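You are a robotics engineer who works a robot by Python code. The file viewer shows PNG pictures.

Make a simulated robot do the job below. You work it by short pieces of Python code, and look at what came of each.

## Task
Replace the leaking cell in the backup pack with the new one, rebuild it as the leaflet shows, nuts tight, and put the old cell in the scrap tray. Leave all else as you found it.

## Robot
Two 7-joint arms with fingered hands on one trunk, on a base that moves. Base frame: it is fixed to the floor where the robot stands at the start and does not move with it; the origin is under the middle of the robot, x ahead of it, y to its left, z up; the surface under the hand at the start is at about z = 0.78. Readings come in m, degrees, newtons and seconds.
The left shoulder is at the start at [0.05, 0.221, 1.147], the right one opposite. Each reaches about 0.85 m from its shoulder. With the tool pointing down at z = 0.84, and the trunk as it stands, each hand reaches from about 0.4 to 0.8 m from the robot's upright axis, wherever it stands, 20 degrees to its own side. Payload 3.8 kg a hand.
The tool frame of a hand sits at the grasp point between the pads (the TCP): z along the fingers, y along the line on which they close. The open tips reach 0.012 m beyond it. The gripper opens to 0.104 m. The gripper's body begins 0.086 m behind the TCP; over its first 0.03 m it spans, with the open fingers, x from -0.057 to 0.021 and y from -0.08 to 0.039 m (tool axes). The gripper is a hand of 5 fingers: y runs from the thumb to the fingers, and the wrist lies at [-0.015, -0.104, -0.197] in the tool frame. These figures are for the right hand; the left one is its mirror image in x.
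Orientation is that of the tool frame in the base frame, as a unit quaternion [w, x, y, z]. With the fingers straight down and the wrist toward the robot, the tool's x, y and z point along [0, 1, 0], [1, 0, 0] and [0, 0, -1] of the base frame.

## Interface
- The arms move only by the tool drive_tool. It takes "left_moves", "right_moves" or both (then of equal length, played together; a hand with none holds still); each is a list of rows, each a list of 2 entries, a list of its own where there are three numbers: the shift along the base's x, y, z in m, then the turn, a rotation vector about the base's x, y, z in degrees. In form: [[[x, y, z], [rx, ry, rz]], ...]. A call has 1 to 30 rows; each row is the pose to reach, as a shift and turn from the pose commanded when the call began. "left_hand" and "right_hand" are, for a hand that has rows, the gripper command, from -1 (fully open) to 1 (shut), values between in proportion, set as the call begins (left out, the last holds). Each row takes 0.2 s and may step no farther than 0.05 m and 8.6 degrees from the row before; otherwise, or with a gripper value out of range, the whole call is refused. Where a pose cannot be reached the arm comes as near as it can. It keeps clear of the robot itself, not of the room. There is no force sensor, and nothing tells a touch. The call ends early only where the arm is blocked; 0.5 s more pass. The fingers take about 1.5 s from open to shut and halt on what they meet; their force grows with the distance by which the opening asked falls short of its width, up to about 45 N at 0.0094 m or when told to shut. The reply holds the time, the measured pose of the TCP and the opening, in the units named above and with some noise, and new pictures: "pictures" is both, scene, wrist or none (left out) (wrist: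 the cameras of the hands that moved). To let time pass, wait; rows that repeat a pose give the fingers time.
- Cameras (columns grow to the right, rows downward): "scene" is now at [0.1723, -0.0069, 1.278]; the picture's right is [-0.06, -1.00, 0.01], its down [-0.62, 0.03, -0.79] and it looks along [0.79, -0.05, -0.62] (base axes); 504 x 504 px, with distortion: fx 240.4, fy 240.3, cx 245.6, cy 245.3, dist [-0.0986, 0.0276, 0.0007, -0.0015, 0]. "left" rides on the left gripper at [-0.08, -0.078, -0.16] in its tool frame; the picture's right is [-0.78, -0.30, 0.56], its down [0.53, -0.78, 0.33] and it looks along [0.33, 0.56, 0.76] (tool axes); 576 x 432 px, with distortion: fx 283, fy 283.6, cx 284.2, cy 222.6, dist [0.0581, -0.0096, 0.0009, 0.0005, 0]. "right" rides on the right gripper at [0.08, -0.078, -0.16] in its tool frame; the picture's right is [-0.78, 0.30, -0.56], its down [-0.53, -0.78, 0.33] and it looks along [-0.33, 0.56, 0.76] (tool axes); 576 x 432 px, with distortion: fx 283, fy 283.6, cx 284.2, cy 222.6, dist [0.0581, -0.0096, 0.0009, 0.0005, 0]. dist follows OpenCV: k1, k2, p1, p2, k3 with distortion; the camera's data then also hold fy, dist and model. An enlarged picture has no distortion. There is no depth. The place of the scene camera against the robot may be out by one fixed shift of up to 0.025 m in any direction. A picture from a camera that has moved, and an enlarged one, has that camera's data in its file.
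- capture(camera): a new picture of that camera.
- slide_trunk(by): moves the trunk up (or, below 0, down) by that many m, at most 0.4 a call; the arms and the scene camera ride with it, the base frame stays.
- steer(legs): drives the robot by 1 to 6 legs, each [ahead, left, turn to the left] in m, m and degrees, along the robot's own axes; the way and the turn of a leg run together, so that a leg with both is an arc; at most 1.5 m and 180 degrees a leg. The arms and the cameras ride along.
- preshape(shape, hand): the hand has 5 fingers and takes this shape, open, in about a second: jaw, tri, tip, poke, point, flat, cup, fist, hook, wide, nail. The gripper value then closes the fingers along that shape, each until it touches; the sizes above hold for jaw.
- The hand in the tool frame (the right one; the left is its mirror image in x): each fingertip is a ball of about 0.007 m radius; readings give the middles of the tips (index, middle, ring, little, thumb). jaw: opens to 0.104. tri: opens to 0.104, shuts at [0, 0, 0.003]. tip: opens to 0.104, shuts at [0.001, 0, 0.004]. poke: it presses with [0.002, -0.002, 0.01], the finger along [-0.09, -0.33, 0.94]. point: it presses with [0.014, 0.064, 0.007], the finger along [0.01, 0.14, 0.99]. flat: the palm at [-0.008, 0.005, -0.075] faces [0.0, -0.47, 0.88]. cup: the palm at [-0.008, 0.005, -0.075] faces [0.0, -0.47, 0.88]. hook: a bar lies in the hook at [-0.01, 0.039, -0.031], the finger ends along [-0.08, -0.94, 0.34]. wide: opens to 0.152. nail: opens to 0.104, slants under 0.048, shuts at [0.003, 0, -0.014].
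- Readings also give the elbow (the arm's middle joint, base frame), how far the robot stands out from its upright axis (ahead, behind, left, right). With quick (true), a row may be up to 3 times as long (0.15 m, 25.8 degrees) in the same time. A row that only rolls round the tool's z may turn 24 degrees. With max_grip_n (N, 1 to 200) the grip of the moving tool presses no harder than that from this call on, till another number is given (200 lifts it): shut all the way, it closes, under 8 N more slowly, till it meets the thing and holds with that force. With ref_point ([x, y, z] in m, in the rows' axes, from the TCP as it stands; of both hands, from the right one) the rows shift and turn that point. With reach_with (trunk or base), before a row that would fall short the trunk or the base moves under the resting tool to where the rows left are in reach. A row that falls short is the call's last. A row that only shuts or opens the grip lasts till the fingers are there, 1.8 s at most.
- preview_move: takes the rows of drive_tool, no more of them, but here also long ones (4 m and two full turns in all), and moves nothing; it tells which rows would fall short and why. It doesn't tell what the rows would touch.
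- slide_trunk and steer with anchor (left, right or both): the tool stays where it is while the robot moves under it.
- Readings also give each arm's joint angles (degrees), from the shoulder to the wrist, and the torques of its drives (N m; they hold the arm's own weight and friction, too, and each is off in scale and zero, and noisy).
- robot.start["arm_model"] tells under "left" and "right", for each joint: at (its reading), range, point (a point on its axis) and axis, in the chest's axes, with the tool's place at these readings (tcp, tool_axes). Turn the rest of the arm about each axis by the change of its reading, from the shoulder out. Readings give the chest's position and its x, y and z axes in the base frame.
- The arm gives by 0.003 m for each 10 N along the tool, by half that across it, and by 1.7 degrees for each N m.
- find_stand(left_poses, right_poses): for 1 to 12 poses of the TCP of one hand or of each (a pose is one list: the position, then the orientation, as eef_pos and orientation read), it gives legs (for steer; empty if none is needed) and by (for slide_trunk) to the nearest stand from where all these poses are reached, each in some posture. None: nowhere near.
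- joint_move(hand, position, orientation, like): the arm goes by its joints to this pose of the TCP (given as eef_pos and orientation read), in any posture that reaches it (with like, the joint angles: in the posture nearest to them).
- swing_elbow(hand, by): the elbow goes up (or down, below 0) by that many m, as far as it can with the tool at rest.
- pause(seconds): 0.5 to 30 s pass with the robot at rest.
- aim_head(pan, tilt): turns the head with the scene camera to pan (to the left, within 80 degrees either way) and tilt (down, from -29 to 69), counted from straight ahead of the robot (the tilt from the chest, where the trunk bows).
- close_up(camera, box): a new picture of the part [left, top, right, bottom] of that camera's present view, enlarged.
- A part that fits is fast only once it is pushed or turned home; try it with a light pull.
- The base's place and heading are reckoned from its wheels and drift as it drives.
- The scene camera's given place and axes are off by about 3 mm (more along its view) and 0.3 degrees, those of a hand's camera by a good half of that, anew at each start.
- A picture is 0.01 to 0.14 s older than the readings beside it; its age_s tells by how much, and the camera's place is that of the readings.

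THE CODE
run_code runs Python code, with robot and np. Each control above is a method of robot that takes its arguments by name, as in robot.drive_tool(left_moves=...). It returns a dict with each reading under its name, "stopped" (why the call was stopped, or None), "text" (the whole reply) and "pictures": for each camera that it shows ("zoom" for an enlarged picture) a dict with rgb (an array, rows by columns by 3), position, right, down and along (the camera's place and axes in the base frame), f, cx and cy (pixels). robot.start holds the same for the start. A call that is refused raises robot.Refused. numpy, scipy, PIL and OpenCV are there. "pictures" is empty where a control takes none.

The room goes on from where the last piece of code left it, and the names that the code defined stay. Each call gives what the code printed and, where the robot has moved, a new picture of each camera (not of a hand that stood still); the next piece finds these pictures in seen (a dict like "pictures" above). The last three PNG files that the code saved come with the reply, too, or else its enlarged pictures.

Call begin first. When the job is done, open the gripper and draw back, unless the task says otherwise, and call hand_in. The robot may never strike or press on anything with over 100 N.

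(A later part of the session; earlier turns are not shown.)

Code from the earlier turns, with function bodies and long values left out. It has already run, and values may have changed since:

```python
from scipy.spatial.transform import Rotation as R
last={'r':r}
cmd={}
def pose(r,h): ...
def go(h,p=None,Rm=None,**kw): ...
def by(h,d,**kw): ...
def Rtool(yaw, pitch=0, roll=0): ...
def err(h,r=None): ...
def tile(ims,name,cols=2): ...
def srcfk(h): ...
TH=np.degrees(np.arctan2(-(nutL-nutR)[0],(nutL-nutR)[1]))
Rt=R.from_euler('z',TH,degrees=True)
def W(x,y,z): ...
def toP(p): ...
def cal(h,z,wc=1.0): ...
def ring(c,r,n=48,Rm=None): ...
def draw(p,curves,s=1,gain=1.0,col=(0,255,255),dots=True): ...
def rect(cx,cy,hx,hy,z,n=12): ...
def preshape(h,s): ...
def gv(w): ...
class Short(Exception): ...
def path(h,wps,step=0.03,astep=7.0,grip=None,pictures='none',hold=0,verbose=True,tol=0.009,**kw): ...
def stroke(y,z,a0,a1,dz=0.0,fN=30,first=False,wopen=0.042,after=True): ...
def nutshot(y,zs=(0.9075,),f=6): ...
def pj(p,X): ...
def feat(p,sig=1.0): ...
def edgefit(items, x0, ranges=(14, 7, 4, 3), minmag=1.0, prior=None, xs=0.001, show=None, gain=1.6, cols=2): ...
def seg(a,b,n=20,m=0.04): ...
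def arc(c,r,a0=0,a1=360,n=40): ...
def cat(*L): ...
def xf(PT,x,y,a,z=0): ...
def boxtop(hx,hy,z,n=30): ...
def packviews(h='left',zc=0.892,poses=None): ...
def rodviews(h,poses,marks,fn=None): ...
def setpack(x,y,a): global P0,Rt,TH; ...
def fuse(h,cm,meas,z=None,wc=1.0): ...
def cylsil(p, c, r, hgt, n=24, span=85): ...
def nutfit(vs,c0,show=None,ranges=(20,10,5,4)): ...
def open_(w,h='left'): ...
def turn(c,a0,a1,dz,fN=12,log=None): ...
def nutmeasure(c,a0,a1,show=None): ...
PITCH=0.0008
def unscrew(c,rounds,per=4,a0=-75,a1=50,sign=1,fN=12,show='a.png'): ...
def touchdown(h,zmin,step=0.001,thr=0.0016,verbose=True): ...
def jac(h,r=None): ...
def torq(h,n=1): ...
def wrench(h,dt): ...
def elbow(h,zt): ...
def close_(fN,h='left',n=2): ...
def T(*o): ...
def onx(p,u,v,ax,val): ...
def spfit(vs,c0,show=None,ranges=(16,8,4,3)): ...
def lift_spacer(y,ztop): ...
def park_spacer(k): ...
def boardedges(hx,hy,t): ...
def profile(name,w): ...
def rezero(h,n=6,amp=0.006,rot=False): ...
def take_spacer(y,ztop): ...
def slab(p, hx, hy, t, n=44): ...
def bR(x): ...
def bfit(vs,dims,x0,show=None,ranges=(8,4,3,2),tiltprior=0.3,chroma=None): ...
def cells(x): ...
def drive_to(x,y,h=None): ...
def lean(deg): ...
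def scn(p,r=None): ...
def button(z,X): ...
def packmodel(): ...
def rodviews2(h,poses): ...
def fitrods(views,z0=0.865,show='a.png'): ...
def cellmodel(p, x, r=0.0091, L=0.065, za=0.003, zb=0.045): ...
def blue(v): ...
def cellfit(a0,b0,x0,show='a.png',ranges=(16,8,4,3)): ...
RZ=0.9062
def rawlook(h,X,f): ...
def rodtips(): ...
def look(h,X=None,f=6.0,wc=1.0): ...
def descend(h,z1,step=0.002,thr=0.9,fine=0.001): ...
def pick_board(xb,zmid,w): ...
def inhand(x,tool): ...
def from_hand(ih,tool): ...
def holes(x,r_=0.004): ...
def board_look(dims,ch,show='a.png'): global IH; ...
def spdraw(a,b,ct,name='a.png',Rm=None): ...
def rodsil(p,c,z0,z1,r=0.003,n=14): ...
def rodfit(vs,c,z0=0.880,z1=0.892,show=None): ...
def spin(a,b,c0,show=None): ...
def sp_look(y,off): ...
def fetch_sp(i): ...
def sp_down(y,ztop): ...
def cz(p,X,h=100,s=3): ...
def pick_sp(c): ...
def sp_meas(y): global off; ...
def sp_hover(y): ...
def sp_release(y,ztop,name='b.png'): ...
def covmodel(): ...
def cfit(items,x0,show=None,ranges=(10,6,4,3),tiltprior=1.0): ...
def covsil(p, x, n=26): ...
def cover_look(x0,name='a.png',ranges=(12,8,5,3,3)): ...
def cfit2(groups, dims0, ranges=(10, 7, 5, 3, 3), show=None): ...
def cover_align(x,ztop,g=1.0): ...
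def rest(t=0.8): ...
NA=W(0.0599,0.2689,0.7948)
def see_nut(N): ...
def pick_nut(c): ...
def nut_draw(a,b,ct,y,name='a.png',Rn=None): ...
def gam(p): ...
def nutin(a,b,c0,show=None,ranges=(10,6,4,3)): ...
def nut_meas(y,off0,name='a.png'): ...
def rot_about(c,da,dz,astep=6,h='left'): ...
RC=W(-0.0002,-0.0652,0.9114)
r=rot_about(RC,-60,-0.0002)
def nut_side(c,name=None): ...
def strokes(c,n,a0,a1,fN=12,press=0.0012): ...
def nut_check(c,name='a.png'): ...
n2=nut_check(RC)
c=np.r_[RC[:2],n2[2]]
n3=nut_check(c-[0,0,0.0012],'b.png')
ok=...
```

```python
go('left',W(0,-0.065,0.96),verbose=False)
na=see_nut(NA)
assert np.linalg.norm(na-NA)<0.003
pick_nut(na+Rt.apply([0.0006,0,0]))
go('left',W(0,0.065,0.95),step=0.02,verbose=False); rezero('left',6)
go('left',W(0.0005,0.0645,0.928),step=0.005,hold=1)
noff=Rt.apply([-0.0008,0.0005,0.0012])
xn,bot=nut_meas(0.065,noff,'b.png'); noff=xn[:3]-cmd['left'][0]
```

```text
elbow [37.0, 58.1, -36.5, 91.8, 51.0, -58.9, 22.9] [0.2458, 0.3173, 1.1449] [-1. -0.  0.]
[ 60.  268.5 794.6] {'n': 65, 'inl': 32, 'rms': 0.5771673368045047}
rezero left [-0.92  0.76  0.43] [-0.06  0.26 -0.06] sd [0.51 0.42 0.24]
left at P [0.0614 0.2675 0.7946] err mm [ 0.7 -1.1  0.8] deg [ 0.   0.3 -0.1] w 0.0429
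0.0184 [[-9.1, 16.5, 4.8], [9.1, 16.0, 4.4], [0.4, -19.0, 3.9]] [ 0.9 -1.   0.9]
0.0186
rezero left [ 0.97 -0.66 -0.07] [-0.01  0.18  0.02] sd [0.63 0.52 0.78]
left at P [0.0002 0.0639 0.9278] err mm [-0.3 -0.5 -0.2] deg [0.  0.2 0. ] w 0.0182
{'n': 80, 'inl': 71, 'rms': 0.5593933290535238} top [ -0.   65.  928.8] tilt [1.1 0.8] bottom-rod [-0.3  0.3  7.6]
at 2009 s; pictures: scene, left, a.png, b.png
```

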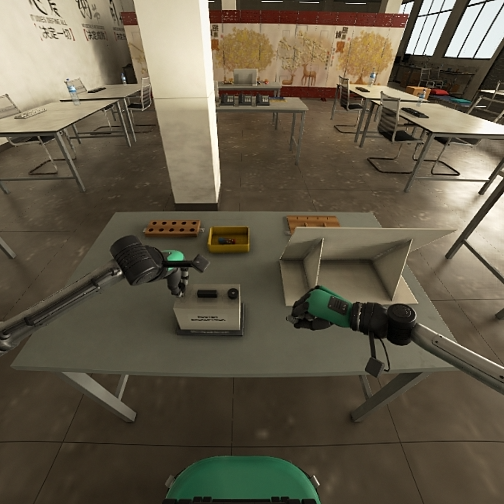

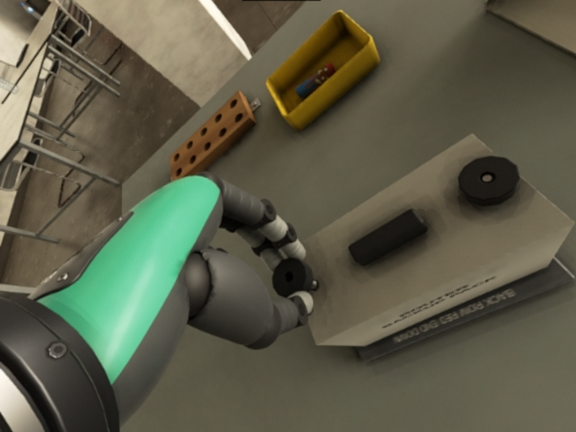

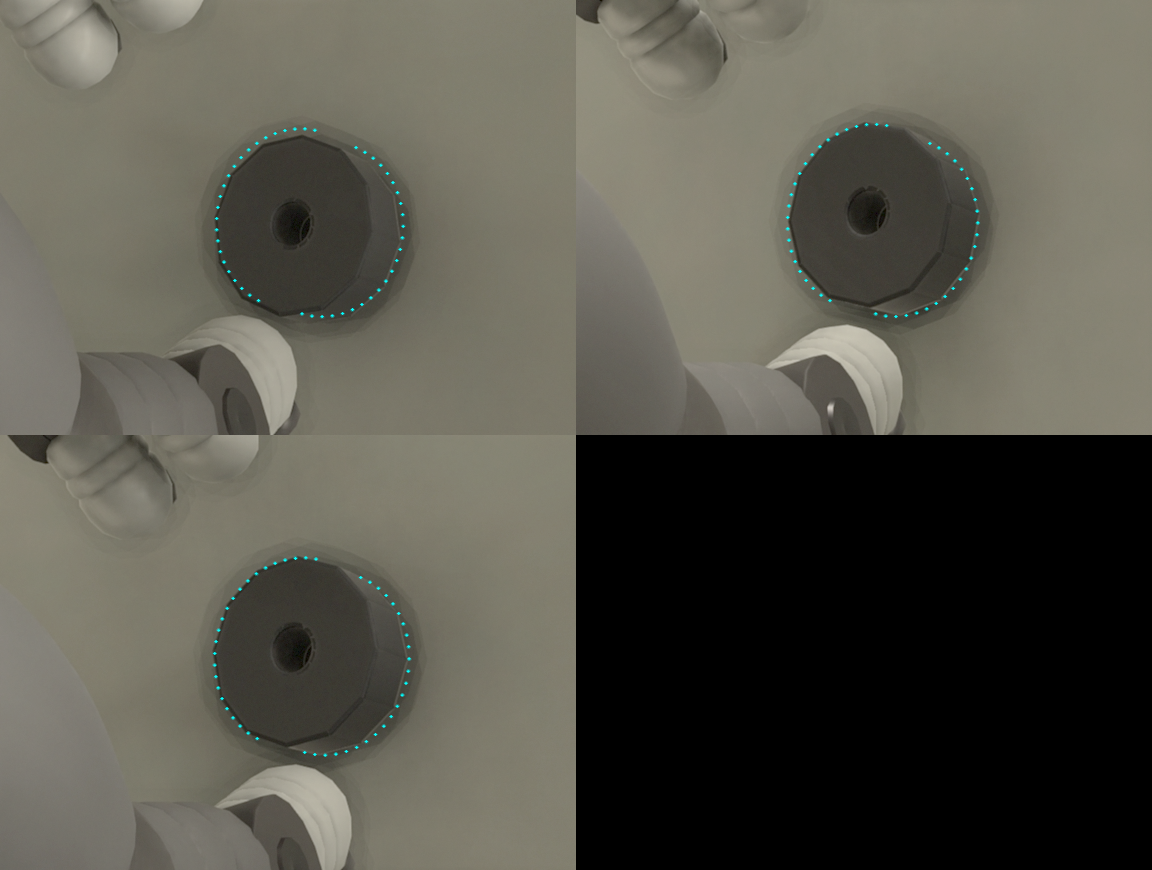

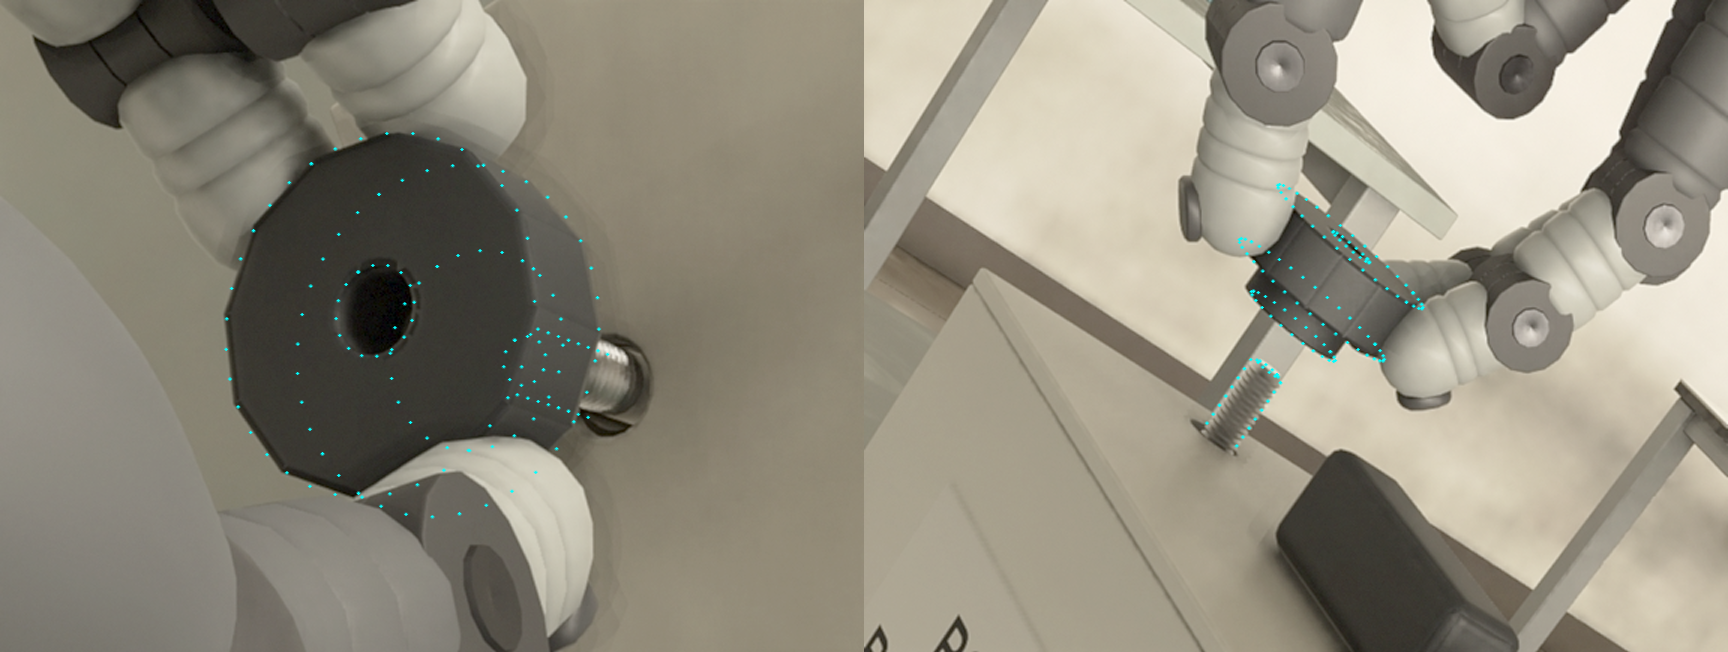

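```python
d=W(0.0002,0.0648,RZ+0.002)-bot
go('left',cmd['left'][0]+d,step=0.003,hold=1)
xn,bot=nut_meas(0.065,noff,'b.png')
d=W(0.0002,0.0648,0)-(bot+xn[:3])/2; d[2]=0; print(d)
assert np.linalg.norm(d)<0.0015
by('left',d*0.8,verbose=False)
o=descend('left',0.9085,step=0.001,fine=0.001)
xn,bot=nut_meas(0.065,noff); print(last['r']['left_width'])
```

```text
left at P [0.0009 0.0649 0.9227] err mm [0.  0.9 0.3] deg [0.  0.2 0. ] w 0.0182
{'n': 94, 'inl': 81, 'rms': 0.5256797127560462} top [  0.2  65.  923.9] tilt [1.1 1.2] bottom-rod [-0.1  0.2  2.7]
[ 0.0001 -0.0003  0.    ]
[(920.9, 0.0, -0.4), (919.9, 1.2, -1.5), (918.9, -0.7, -1.3), (917.9, -0.1, -1.3), (916.9, -1.1, -1.4), (915.9, 1.0, -1.3), (914.9, 0.0, -0.5), (913.9, 0.3, -1.3), (912.9, 1.1, -2.1), (911.9, 1.4, -1.5), (910.9, -1.6, -0.7), (909.9, -0.8, -1.0), (908.9, 0.0, -2.2), (908.5, 0.3, -2.0)]
{'n': 97, 'inl': 79, 'rms': 0.5195879266592238} top [  0.2  64.7 911.2] tilt [-0.4  0. ] bottom-rod [  0.2  -0.4 -10. ]
0.0144
at 2018 s; pictures: scene, left, b.png, a.png
```

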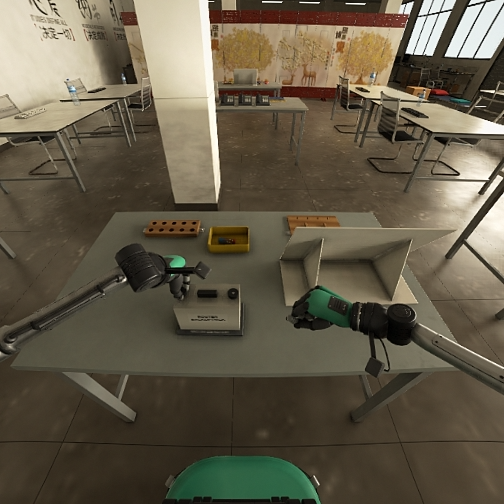

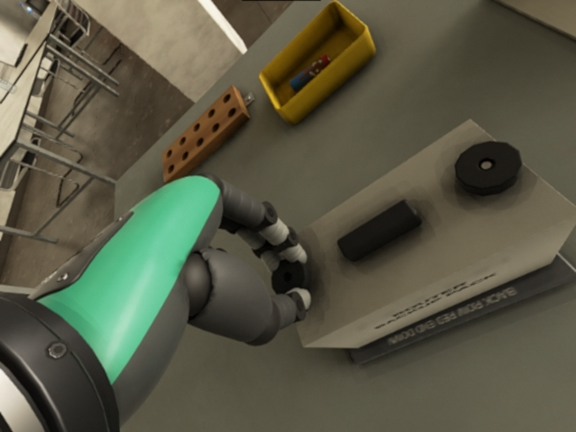

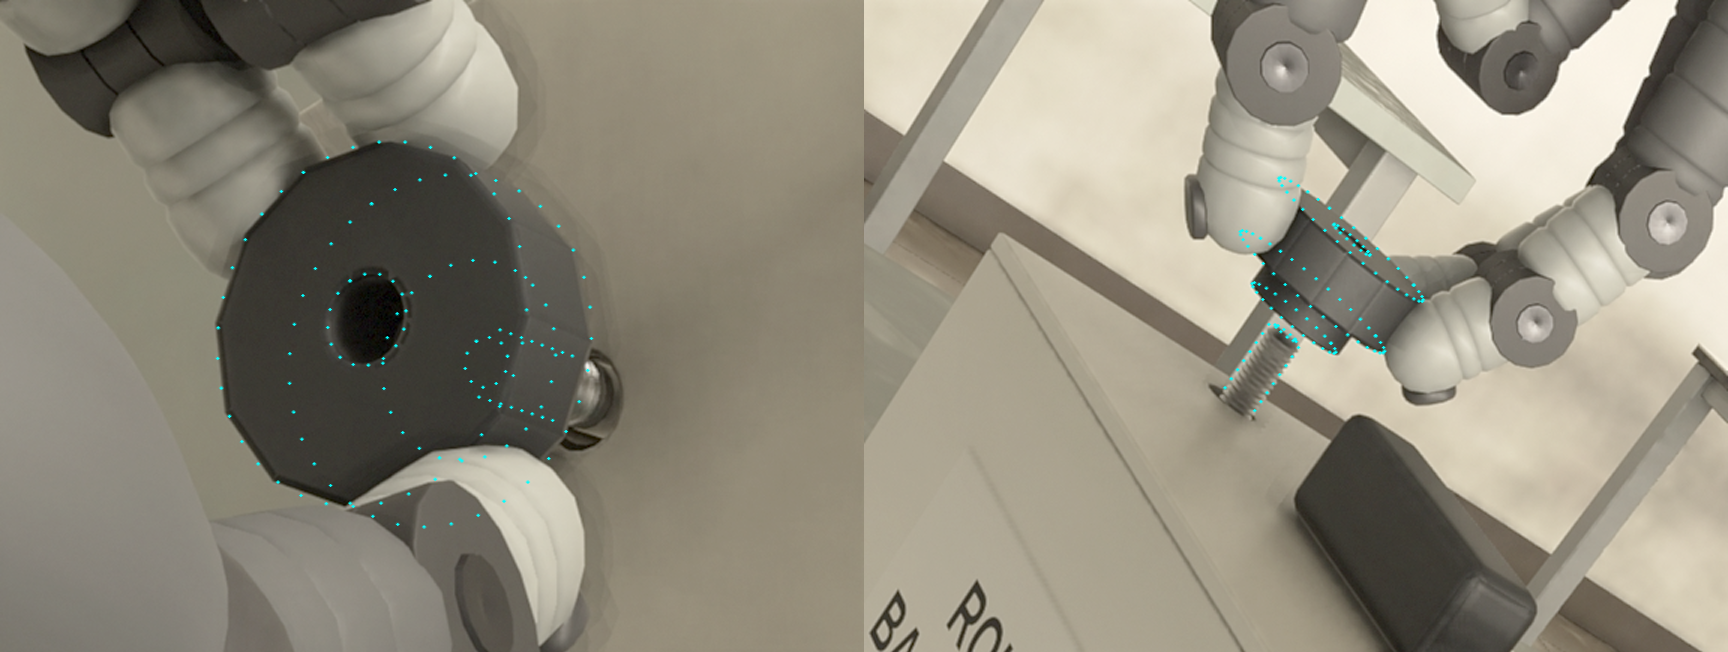

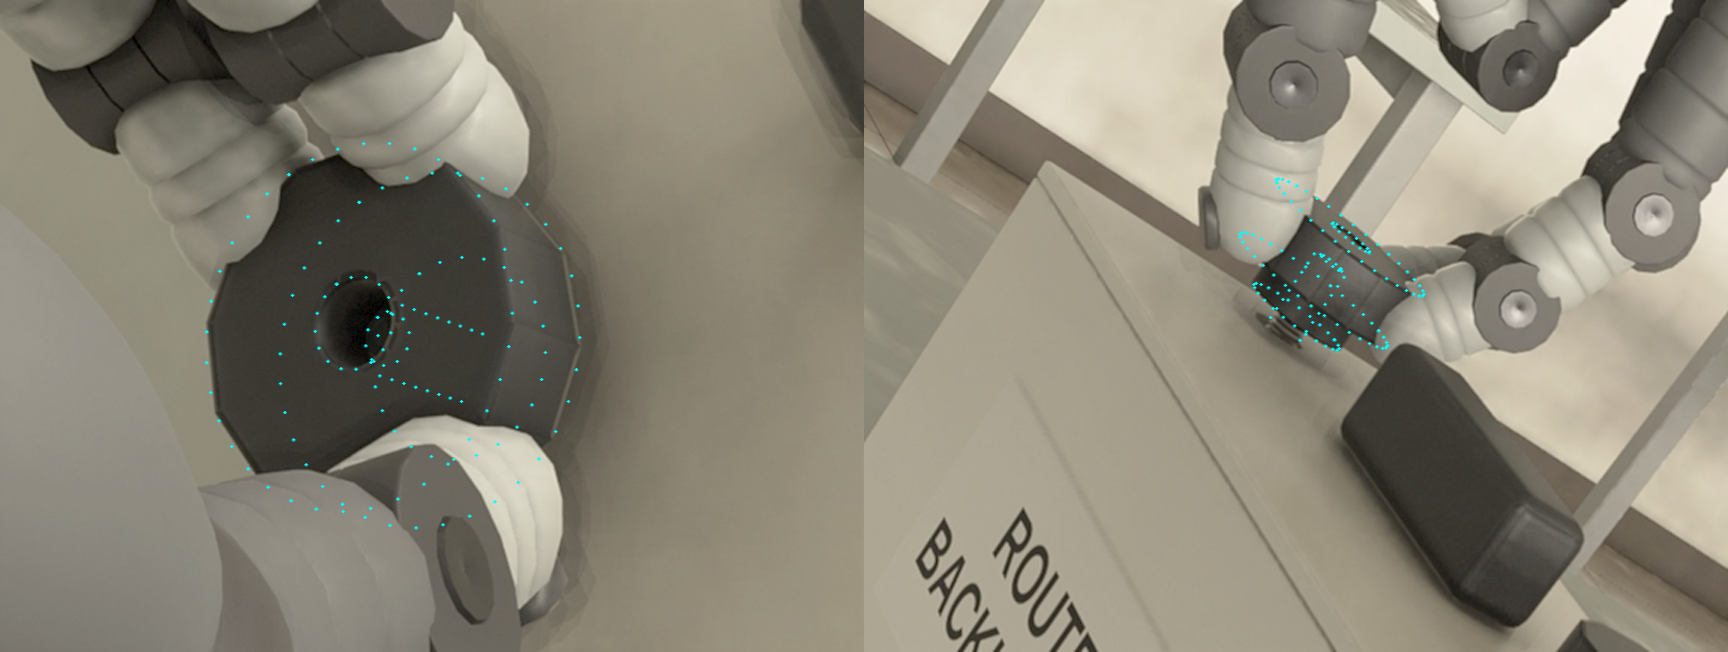

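```python
open_(0.042); open_(0.042)
LC=W(0.0001,0.0648,0.9112)
m1=nut_check(LC,'b.png')
ok=strokes(LC,3,50,-75)
m2=nut_check(LC-[0,0,0.0007])
```

```text
nut [  0.28  65.56 911.13] tilt [-0.3  0.2] 91
w 19.3>18.9 e [ 0.4 -0.2  0.8] ea -0.2 tips y [ 17.  16. -18.] x [-8.  8.  0.] [0.63, -0.32, 0.12]
w 19.1>18.5 e [0.7 0.  0.2] ea -0.2 tips y [ 16.  15. -18.] x [-9.  8.  1.] [0.82, -0.29, 0.16]
w 18.8>18.4 e [ 0.3 -0.6  2. ] ea -0.4 tips y [ 14.  16. -18.] x [-9.  9.  0.] [-0.01, -0.04, 0.01]
nut [  0.71  64.6  910.2 ] tilt [-0.2  0.5] 74
at 2058 s; pictures: scene, left, b.png, a.png
```

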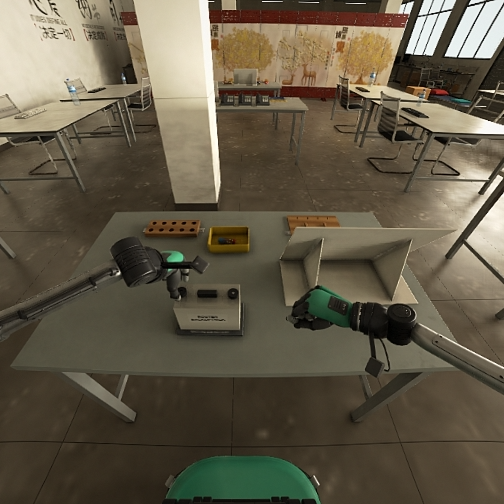

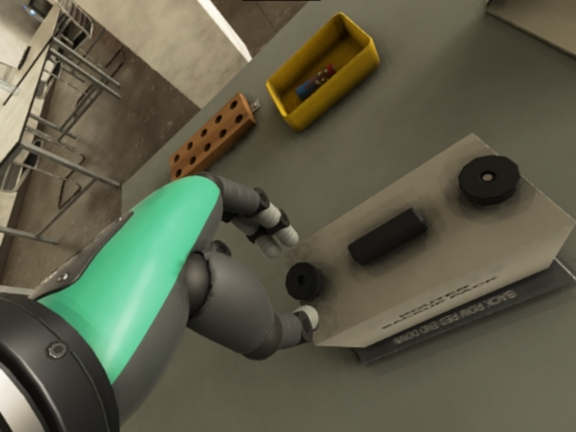

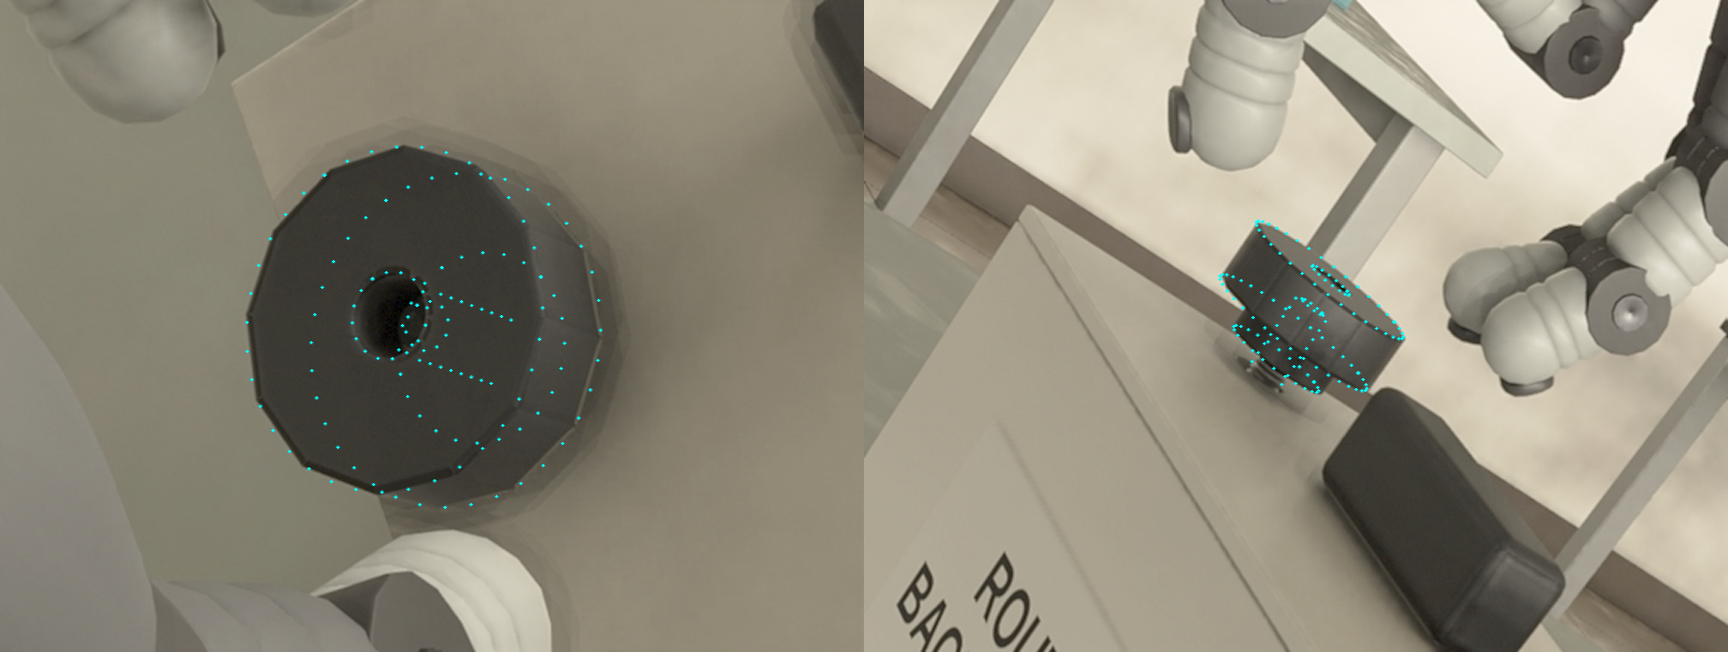

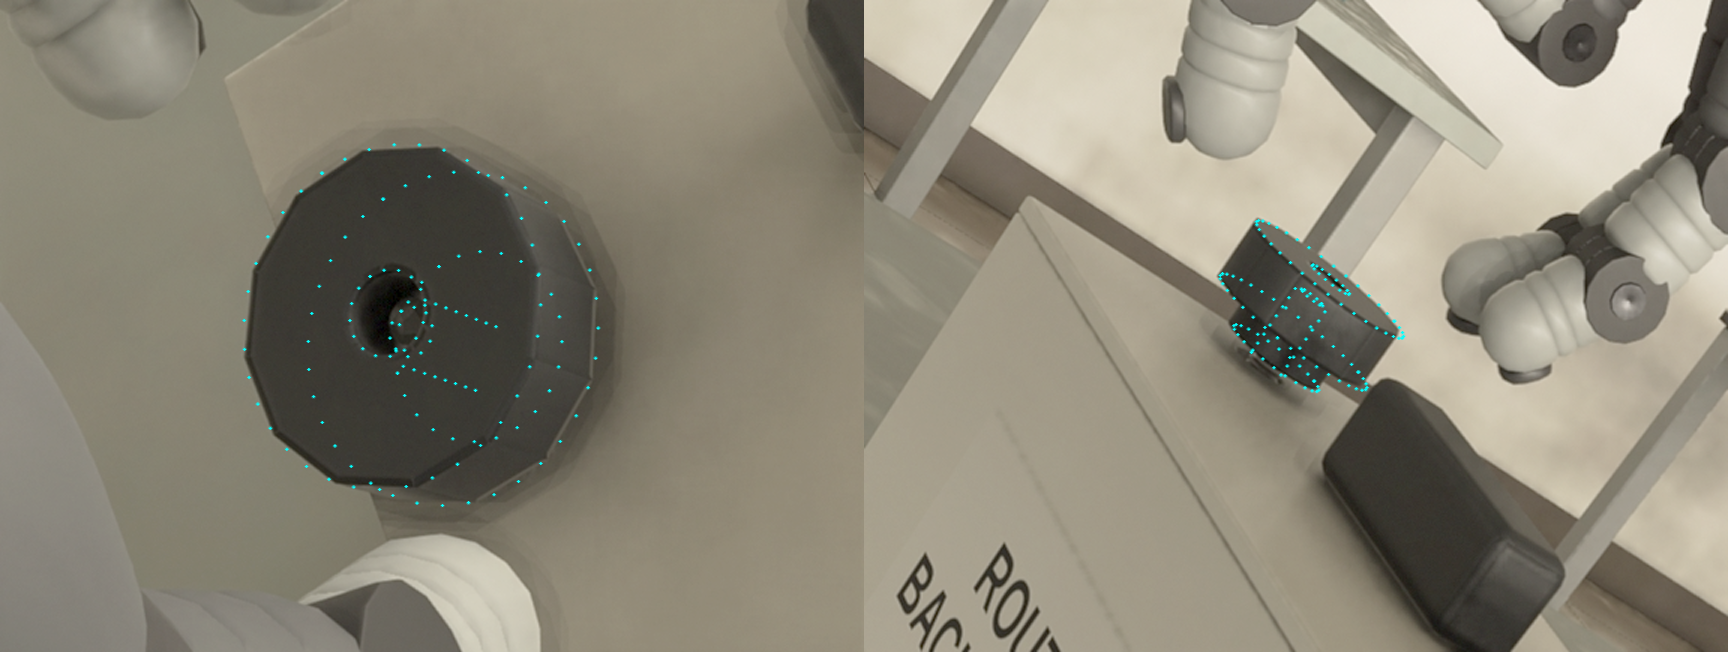

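```python
PITCH=0.001
LC=W(0.0004,0.0648,0.9102)
ok=strokes(LC,6,50,-75,press=0.0005)
m3=nut_check(LC-[0,0,0.002])
```

```text
w 21.1>20.0 e [-1.  -1.2  0.6] ea -0.1 tips y [ 16.  16. -19.] x [-9.  8.  0.] [0.23, 0.47, 0.09]
w 18.7>17.7 e [ 0.7 -0.1  0.8] ea -0.1 tips y [ 16.  13. -19.] x [-10.  10.   0.] [0.47, 0.27, 0.1]
w 18.9>18.8 e [-0.1 -0.5  1.4] ea 0.2 tips y [ 15.  16. -19.] x [-8. 10. -1.] [-0.02, 0.53, -0.04]
w 18.4>18.4 e [-0.3  0.8  0.2] ea -0.0 tips y [ 15.  16. -19.] x [-8.  9.  0.] [-0.02, 0.41, 0.02]
w 17.4>17.4 e [-0.8  0.2 -0.3] ea -0.1 tips y [ 15.  14. -19.] x [-9.  9.  1.] [0.11, -0.28, 0.1]
w 19.3>18.6 e [1.2 0.5 0.2] ea -0.1 tips y [ 17.  15. -19.] x [-8.  8. -1.] [0.4, 0.65, 0.06]
nut [  0.36  65.72 907.87] tilt [0.2 0.2] 68
at 2132 s; pictures: scene, left, a.png
```

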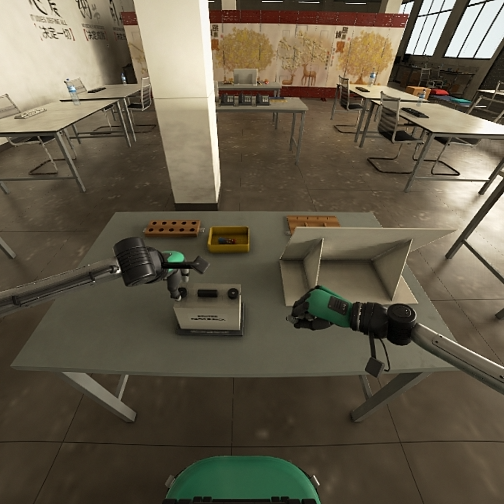

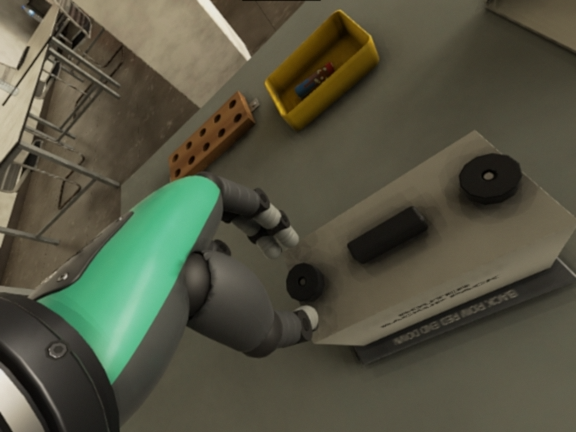

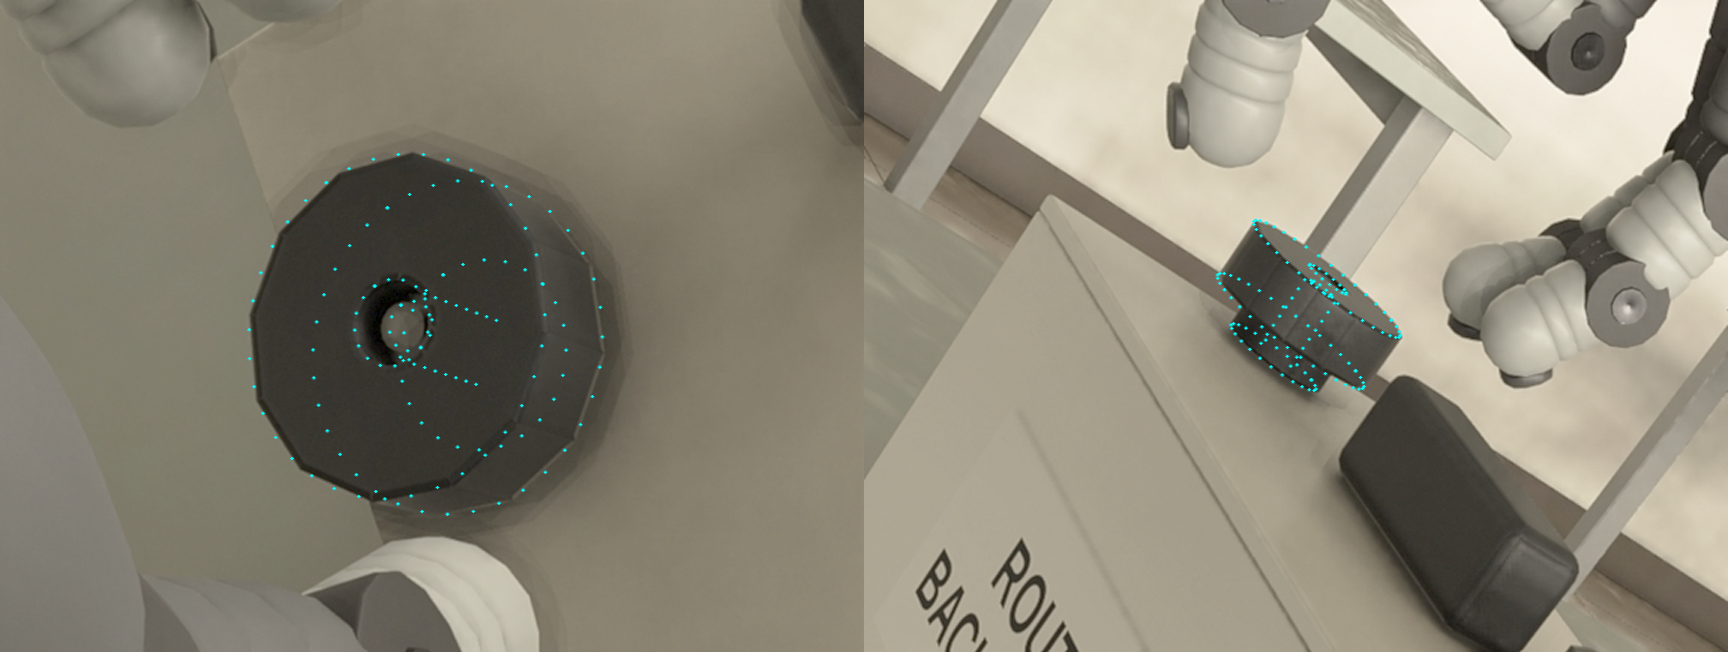

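```python
def gon(R_=0.0139,z=0.0,n=5):
    return cat(*[seg([R_*np.cos(np.radians(30*k)),R_*np.sin(np.radians(30*k)),z],[R_*np.cos(np.radians(30*k+30)),R_*np.sin(np.radians(30*k+30)),z],n,0.15) for k in range(12)])
def nut_angle(a,c,show=None):
    # facet angle (mod 30) of the nut head in the pack frame, from a hand picture
    q=gam(a); v=c-a['position']; az=np.arctan2(v[1],v[0]); best=None
    for a0 in range(0,30,5):
        G=gon(); Gb=gon(z=-0.010)
        def sel(PT,lo,hi):
            ang=(np.degrees(np.arctan2(PT[0][:,1],PT[0][:,0])-az)+a0+TH+180)%360-180; m=(np.abs(ang)>=lo)&(np.abs(ang)<=hi); return PT[0][m],PT[1][m]
        M_=cat(sel(G,0,75),sel(Gb,115,180),sel(G,120,180))
        x,info=edgefit([(q,lambda x,M_=M_:xf(M_,x[0],x[1],x[2],c[2]),0)],[c[0],c[1],np.radians(TH+a0)],xs=[1e-3,1e-3,0.05],ranges=(12,6,3,3),minmag=1.5)
        sc=info['inl']-20*(info['rms'] or 1)
        if best is None or sc>best[0]: best=(sc,x,info,M_)
    _,x,info,M_=best
    im=draw(a,[xf(M_,x[0],x[1],x[2],c[2])[0]],gain=1.8)
    return (np.degrees(x[2])-TH)%30,toP(np.r_[x[:2],c[2]]),info,im
a=look('left',m3,6); an,cp,info,im=nut_angle(a,m3); print(an,cp,info)
xcov=np.r_[W(-0.001,-0.0015,0.8927),np.radians(TH+0.5),0,0]
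def packyaw(x0):
    b=look('right',W(0,-0.02,0.845),2.1); base=covsil(b,x0,30)
    x,info=edgefit([(b,lambda x:xf(base,x[0],x[1],x[2],x0[2]),0)],x0[[0,1,3]],xs=[1e-3,1e-3,1e-2],ranges=(8,4,3),minmag=1.5)
    x1=x0.copy(); x1[[0,1,3]]=x; return x1,info
xcov,info=packyaw(xcov); print(toP(xcov[:3]),np.degrees(xcov[3])-TH,info)
tile([im],'a.png',1)
```

```text
29.270784267945217 [0.0004 0.0658 0.9079] {'n': 54, 'inl': 52, 'rms': 0.5180048336611519}
[-0.0009 -0.0019  0.8927] -0.41839752780371775 {'n': 141, 'inl': 118, 'rms': 0.4920253353298732}
at 2132 s; pictures: a.png
```

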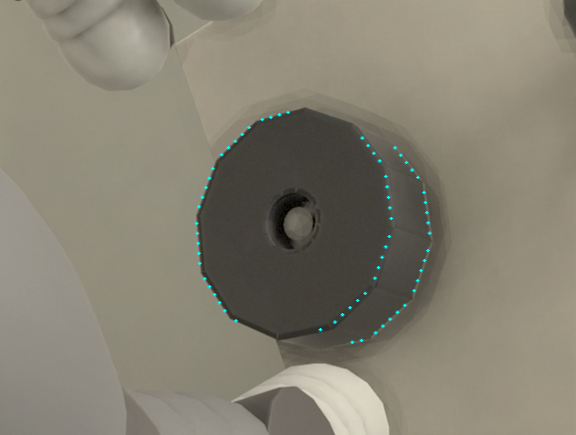

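```python
def mon_stroke(c,a0,a1,fN,step=10,press=0.0005,packtol=1.2,stall=2,name='a.png',usepack=True):
    global xcov
    p=np.array([c[0],c[1],c[2]-0.001])
    go('left',p,Rtool(TH+a0),astep=8,verbose=False)
    an0,_,_,im0=nut_angle(look('left',c,6),c); y0=np.degrees(xcov[3])
    r=close_(fN); ims=[im0]; prev_=an0; tot=0; ns=0
    print('start nut',round(an0,1),'w',r['left_width'])
    for a_ in np.arange(a0-step,a1-0.1,-step):
        r=go('left',p-[0,0,press],Rtool(TH+a_),astep=4,verbose=False)
        an,cp,info,im=nut_angle(look('left',c,6),c); d=(prev_-an+8)%30-8; prev_=an; tot+=d; ims.append(im)
        p_,Rm=pose(r,'left'); ea=np.degrees((Rm*cmd['left'][1].inv()).as_rotvec()); t_=np.array(r['left_fingertips'])[[0,1,4]]
        dy=0
        if usepack: xcov,_=packyaw(xcov); dy=np.degrees(xcov[3])-y0
        print('hand %d nut %+.1f tot %.1f pack %+.2f inl %d c %s ea %.1f tq %s w %.1f tips x %s y %s'%(a_,d,tot,dy,info['inl'],np.round(cp[:2]*1e3,1),ea[2],r['left_joint torques'][4:],r['left_width']*1e3,np.round(t_[:,0]*1e3),np.round(t_[:,1]*1e3)))
        ns=ns+1 if d<step*0.3 else 0
        if abs(dy)>packtol or ns>=stall or r['left_width']<0.011: break
    open_(0.042); open_(0.042)
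    an,cp,info,im=nut_angle(look('left',c,6),c); print('released',round(an,1),round((prev_-an+15)%30-15,1)); ims.append(im)
    tile([ims[0]]+ims[-3:],name,2); return tot
LC=W(0.0004,0.0651,0.9078)
tot=mon_stroke(LC,50,-70,12)
```

```text
start nut 29.7 w 0.0176
hand 40 nut +6.5 tot 6.5 pack +0.02 inl 34 c [ 0.2 65.5] ea 0.1 tq [-1.11, -0.46, 0.04] w 18.6 tips x [-9.  9. -1.] y [ 16.  16. -18.]
hand 30 nut +11.9 tot 18.4 pack +0.03 inl 32 c [ 0.2 65. ] ea 0.2 tq [-1.04, -0.62, 0.06] w 18.6 tips x [-9.  9. -0.] y [ 16.  17. -18.]
hand 20 nut +10.5 tot 28.9 pack +0.03 inl 41 c [ 0.5 65.1] ea -0.3 tq [-1.06, -0.35, 0.04] w 18.6 tips x [-9.  9. -0.] y [ 16.  17. -18.]
hand 10 nut +10.3 tot 39.2 pack +0.01 inl 46 c [ 0.6 65.8] ea 0.2 tq [-1.1, -0.09, 0.11] w 18.6 tips x [-9.  9. -0.] y [ 16.  17. -18.]
hand 0 nut +11.9 tot 51.1 pack +0.00 inl 39 c [ 0.6 65.1] ea -0.1 tq [-0.97, 0.17, 0.06] w 18.6 tips x [-9.  9.  1.] y [ 16.  17. -18.]
hand -10 nut +9.4 tot 60.5 pack +0.03 inl 44 c [ 0.6 65.7] ea -0.1 tq [-1.18, 0.49, 0.11] w 18.6 tips x [-9.  9.  1.] y [ 16.  17. -18.]
hand -20 nut +11.0 tot 71.5 pack +0.02 inl 48 c [ 0.5 65.1] ea -0.1 tq [-1.03, 0.61, 0.07] w 16.3 tips x [-9.  9.  1.] y [ 16.  16. -18.]
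hand -30 nut +12.2 tot 83.7 pack -0.02 inl 34 c [ 0.1 65.2] ea -0.1 tq [-0.58, 1.07, 0.08] w 15.7 tips x [-9.  9.  1.] y [ 16.  16. -18.]
hand -40 nut +9.6 tot 93.3 pack -0.01 inl 33 c [ 0.4 64.7] ea -0.1 tq [-0.4, 0.94, 0.02] w 16.9 tips x [-9.  8.  1.] y [ 15.  18. -18.]
hand -50 nut +7.3 tot 100.6 pack +0.00 inl 35 c [ 0.3 64.4] ea 0.1 tq [-0.06, 0.97, 0.04] w 17.6 tips x [-9.  8.  0.] y [ 16.  18. -18.]
hand -60 nut +9.6 tot 110.2 pack +0.02 inl 35 c [-0.  64.4] ea 0.2 tq [0.17, 0.82, 0.04] w 17.6 tips x [-9.  8.  0.] y [ 16.  18. -18.]
hand -70 nut +9.1 tot 119.3 pack +0.01 inl 30 c [ 0.2 63.9] ea 0.1 tq [0.35, 0.58, 0.05] w 17.6 tips x [-9.  8.  0.] y [ 16.  18. -18.]
released 0.6 -0.2
at 2150 s; pictures: scene, left, a.png
```

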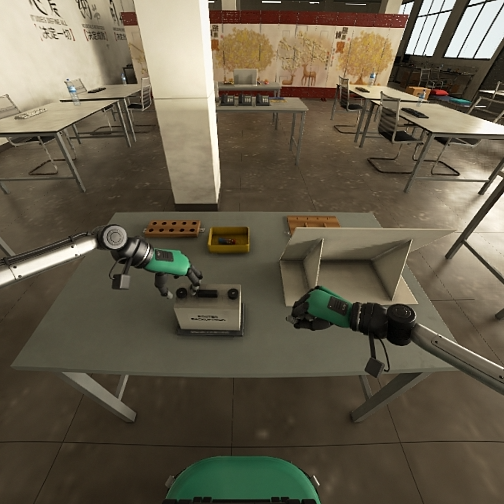

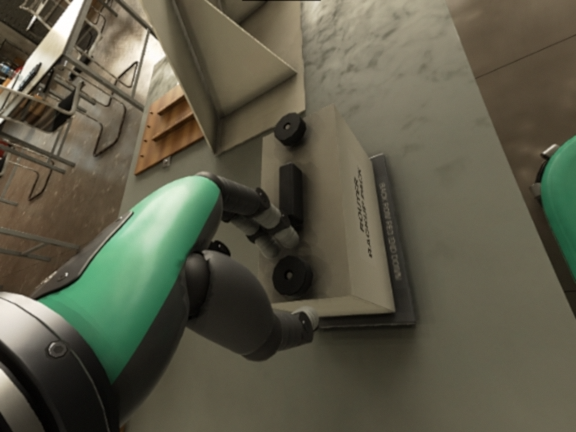

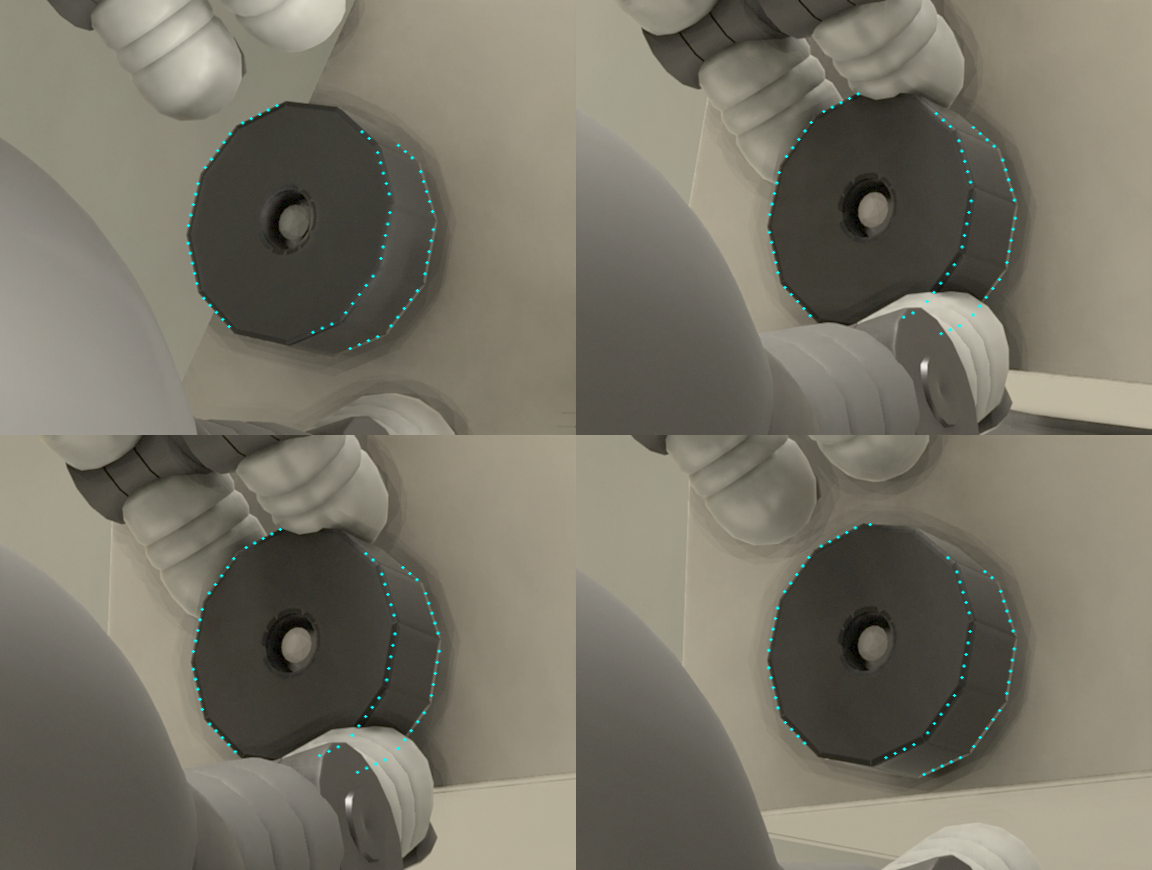

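```python
LC=W(0.0003,0.0650,0.9075)
tot=mon_stroke(LC,50,-70,12)
```

```text
start nut 29.8 w 0.0203
hand 40 nut +8.4 tot 8.4 pack -0.32 inl 32 c [ 0.6 65.3] ea 0.2 tq [-0.83, -0.25, 0.12] w 20.2 tips x [-8.  9.  0.] y [ 15.  16. -18.]
hand 30 nut +9.8 tot 18.2 pack -0.30 inl 39 c [ 0.8 65. ] ea 0.0 tq [-0.62, -0.15, 0.08] w 20.5 tips x [-9.  9. -1.] y [ 16.  16. -20.]
hand 20 nut +10.0 tot 28.2 pack -0.29 inl 42 c [ 0.2 65.6] ea 0.3 tq [-0.68, -0.37, 0.09] w 20.8 tips x [-9.  9. -0.] y [ 16.  16. -19.]
hand 10 nut +11.2 tot 39.4 pack -0.28 inl 37 c [ 0.4 65.2] ea -0.2 tq [-0.79, -0.33, -0.01] w 21.3 tips x [-9.  9. -0.] y [ 16.  16. -19.]
hand 0 nut +9.1 tot 48.5 pack -0.27 inl 46 c [ 0.6 65.7] ea -0.1 tq [-0.73, -0.21, -0.01] w 21.3 tips x [-9.  9. -0.] y [ 16.  16. -19.]
hand -10 nut +10.6 tot 59.0 pack -0.24 inl 51 c [ 0.9 65.3] ea 0.3 tq [-0.66, -0.07, 0.02] w 21.5 tips x [-9.  9. -0.] y [ 15.  16. -19.]
hand -20 nut +10.4 tot 69.4 pack -0.30 inl 46 c [ 0.6 65.2] ea 0.2 tq [-0.59, 0.43, 0.02] w 21.5 tips x [-9.  9. -0.] y [ 15.  16. -19.]
hand -30 nut +9.9 tot 79.3 pack -0.28 inl 37 c [ 0.7 65.1] ea -0.1 tq [-0.53, 0.41, 0.05] w 21.5 tips x [-9.  9. -0.] y [ 15.  16. -19.]
hand -40 nut +10.8 tot 90.1 pack -0.29 inl 41 c [ 0.8 65.2] ea -0.1 tq [-0.4, 0.7, 0.06] w 21.5 tips x [-9.  9. -0.] y [ 15.  16. -19.]
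hand -50 nut +10.5 tot 100.6 pack -0.29 inl 34 c [ 0.5 64.5] ea 0.2 tq [-0.04, 0.98, 0.05] w 21.5 tips x [-9.  9. -0.] y [ 15.  16. -19.]
hand -60 nut +9.9 tot 110.6 pack -0.30 inl 34 c [ 0.3 64.8] ea -0.2 tq [0.06, 0.89, 0.08] w 21.5 tips x [-9.  9. -0.] y [ 15.  16. -19.]
hand -70 nut +8.5 tot 119.1 pack -0.25 inl 32 c [ 0.8 64.3] ea 0.1 tq [0.24, 0.6, 0.12] w 20.9 tips x [-9.  9. -1.] y [ 15.  16. -19.]
released 29.5 1.2
at 2170 s; pictures: scene, a.png
```

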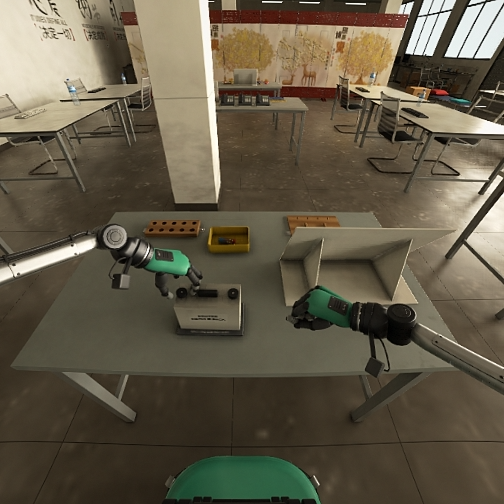

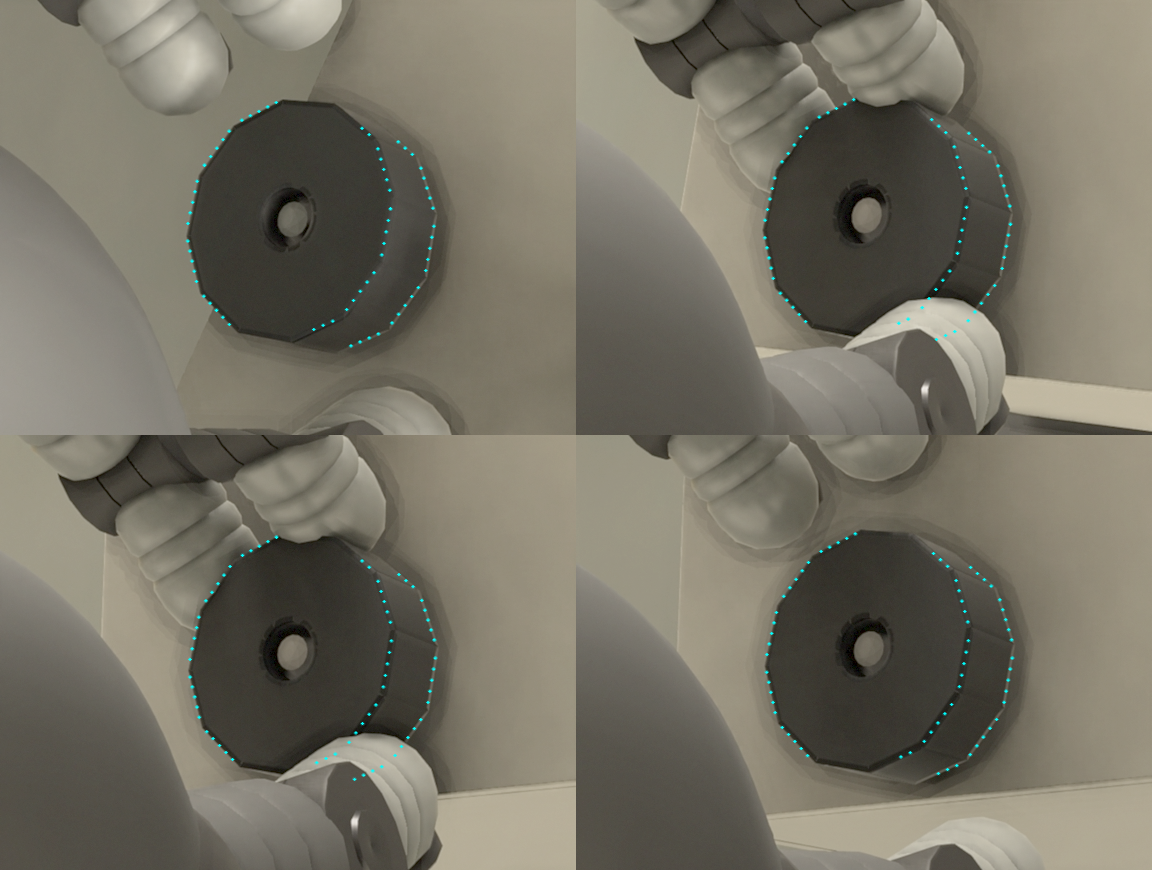

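```python
m4=nut_check(LC-[0,0,0.0003],'b.png')
b=look('right',W(0,0.065,0.896),6); b2=look('right',W(0,-0.065,0.896),6)
tile([cz(gam(b),W(0,0.065,0.897),75,4),cz(gam(b2),W(0,-0.065,0.897),100,3)],'a.png')
```

```text
nut [ -0.14  65.1  907.48] tilt [-0.3 -0. ] 79
at 2172 s; pictures: scene, left, b.png, a.png
```

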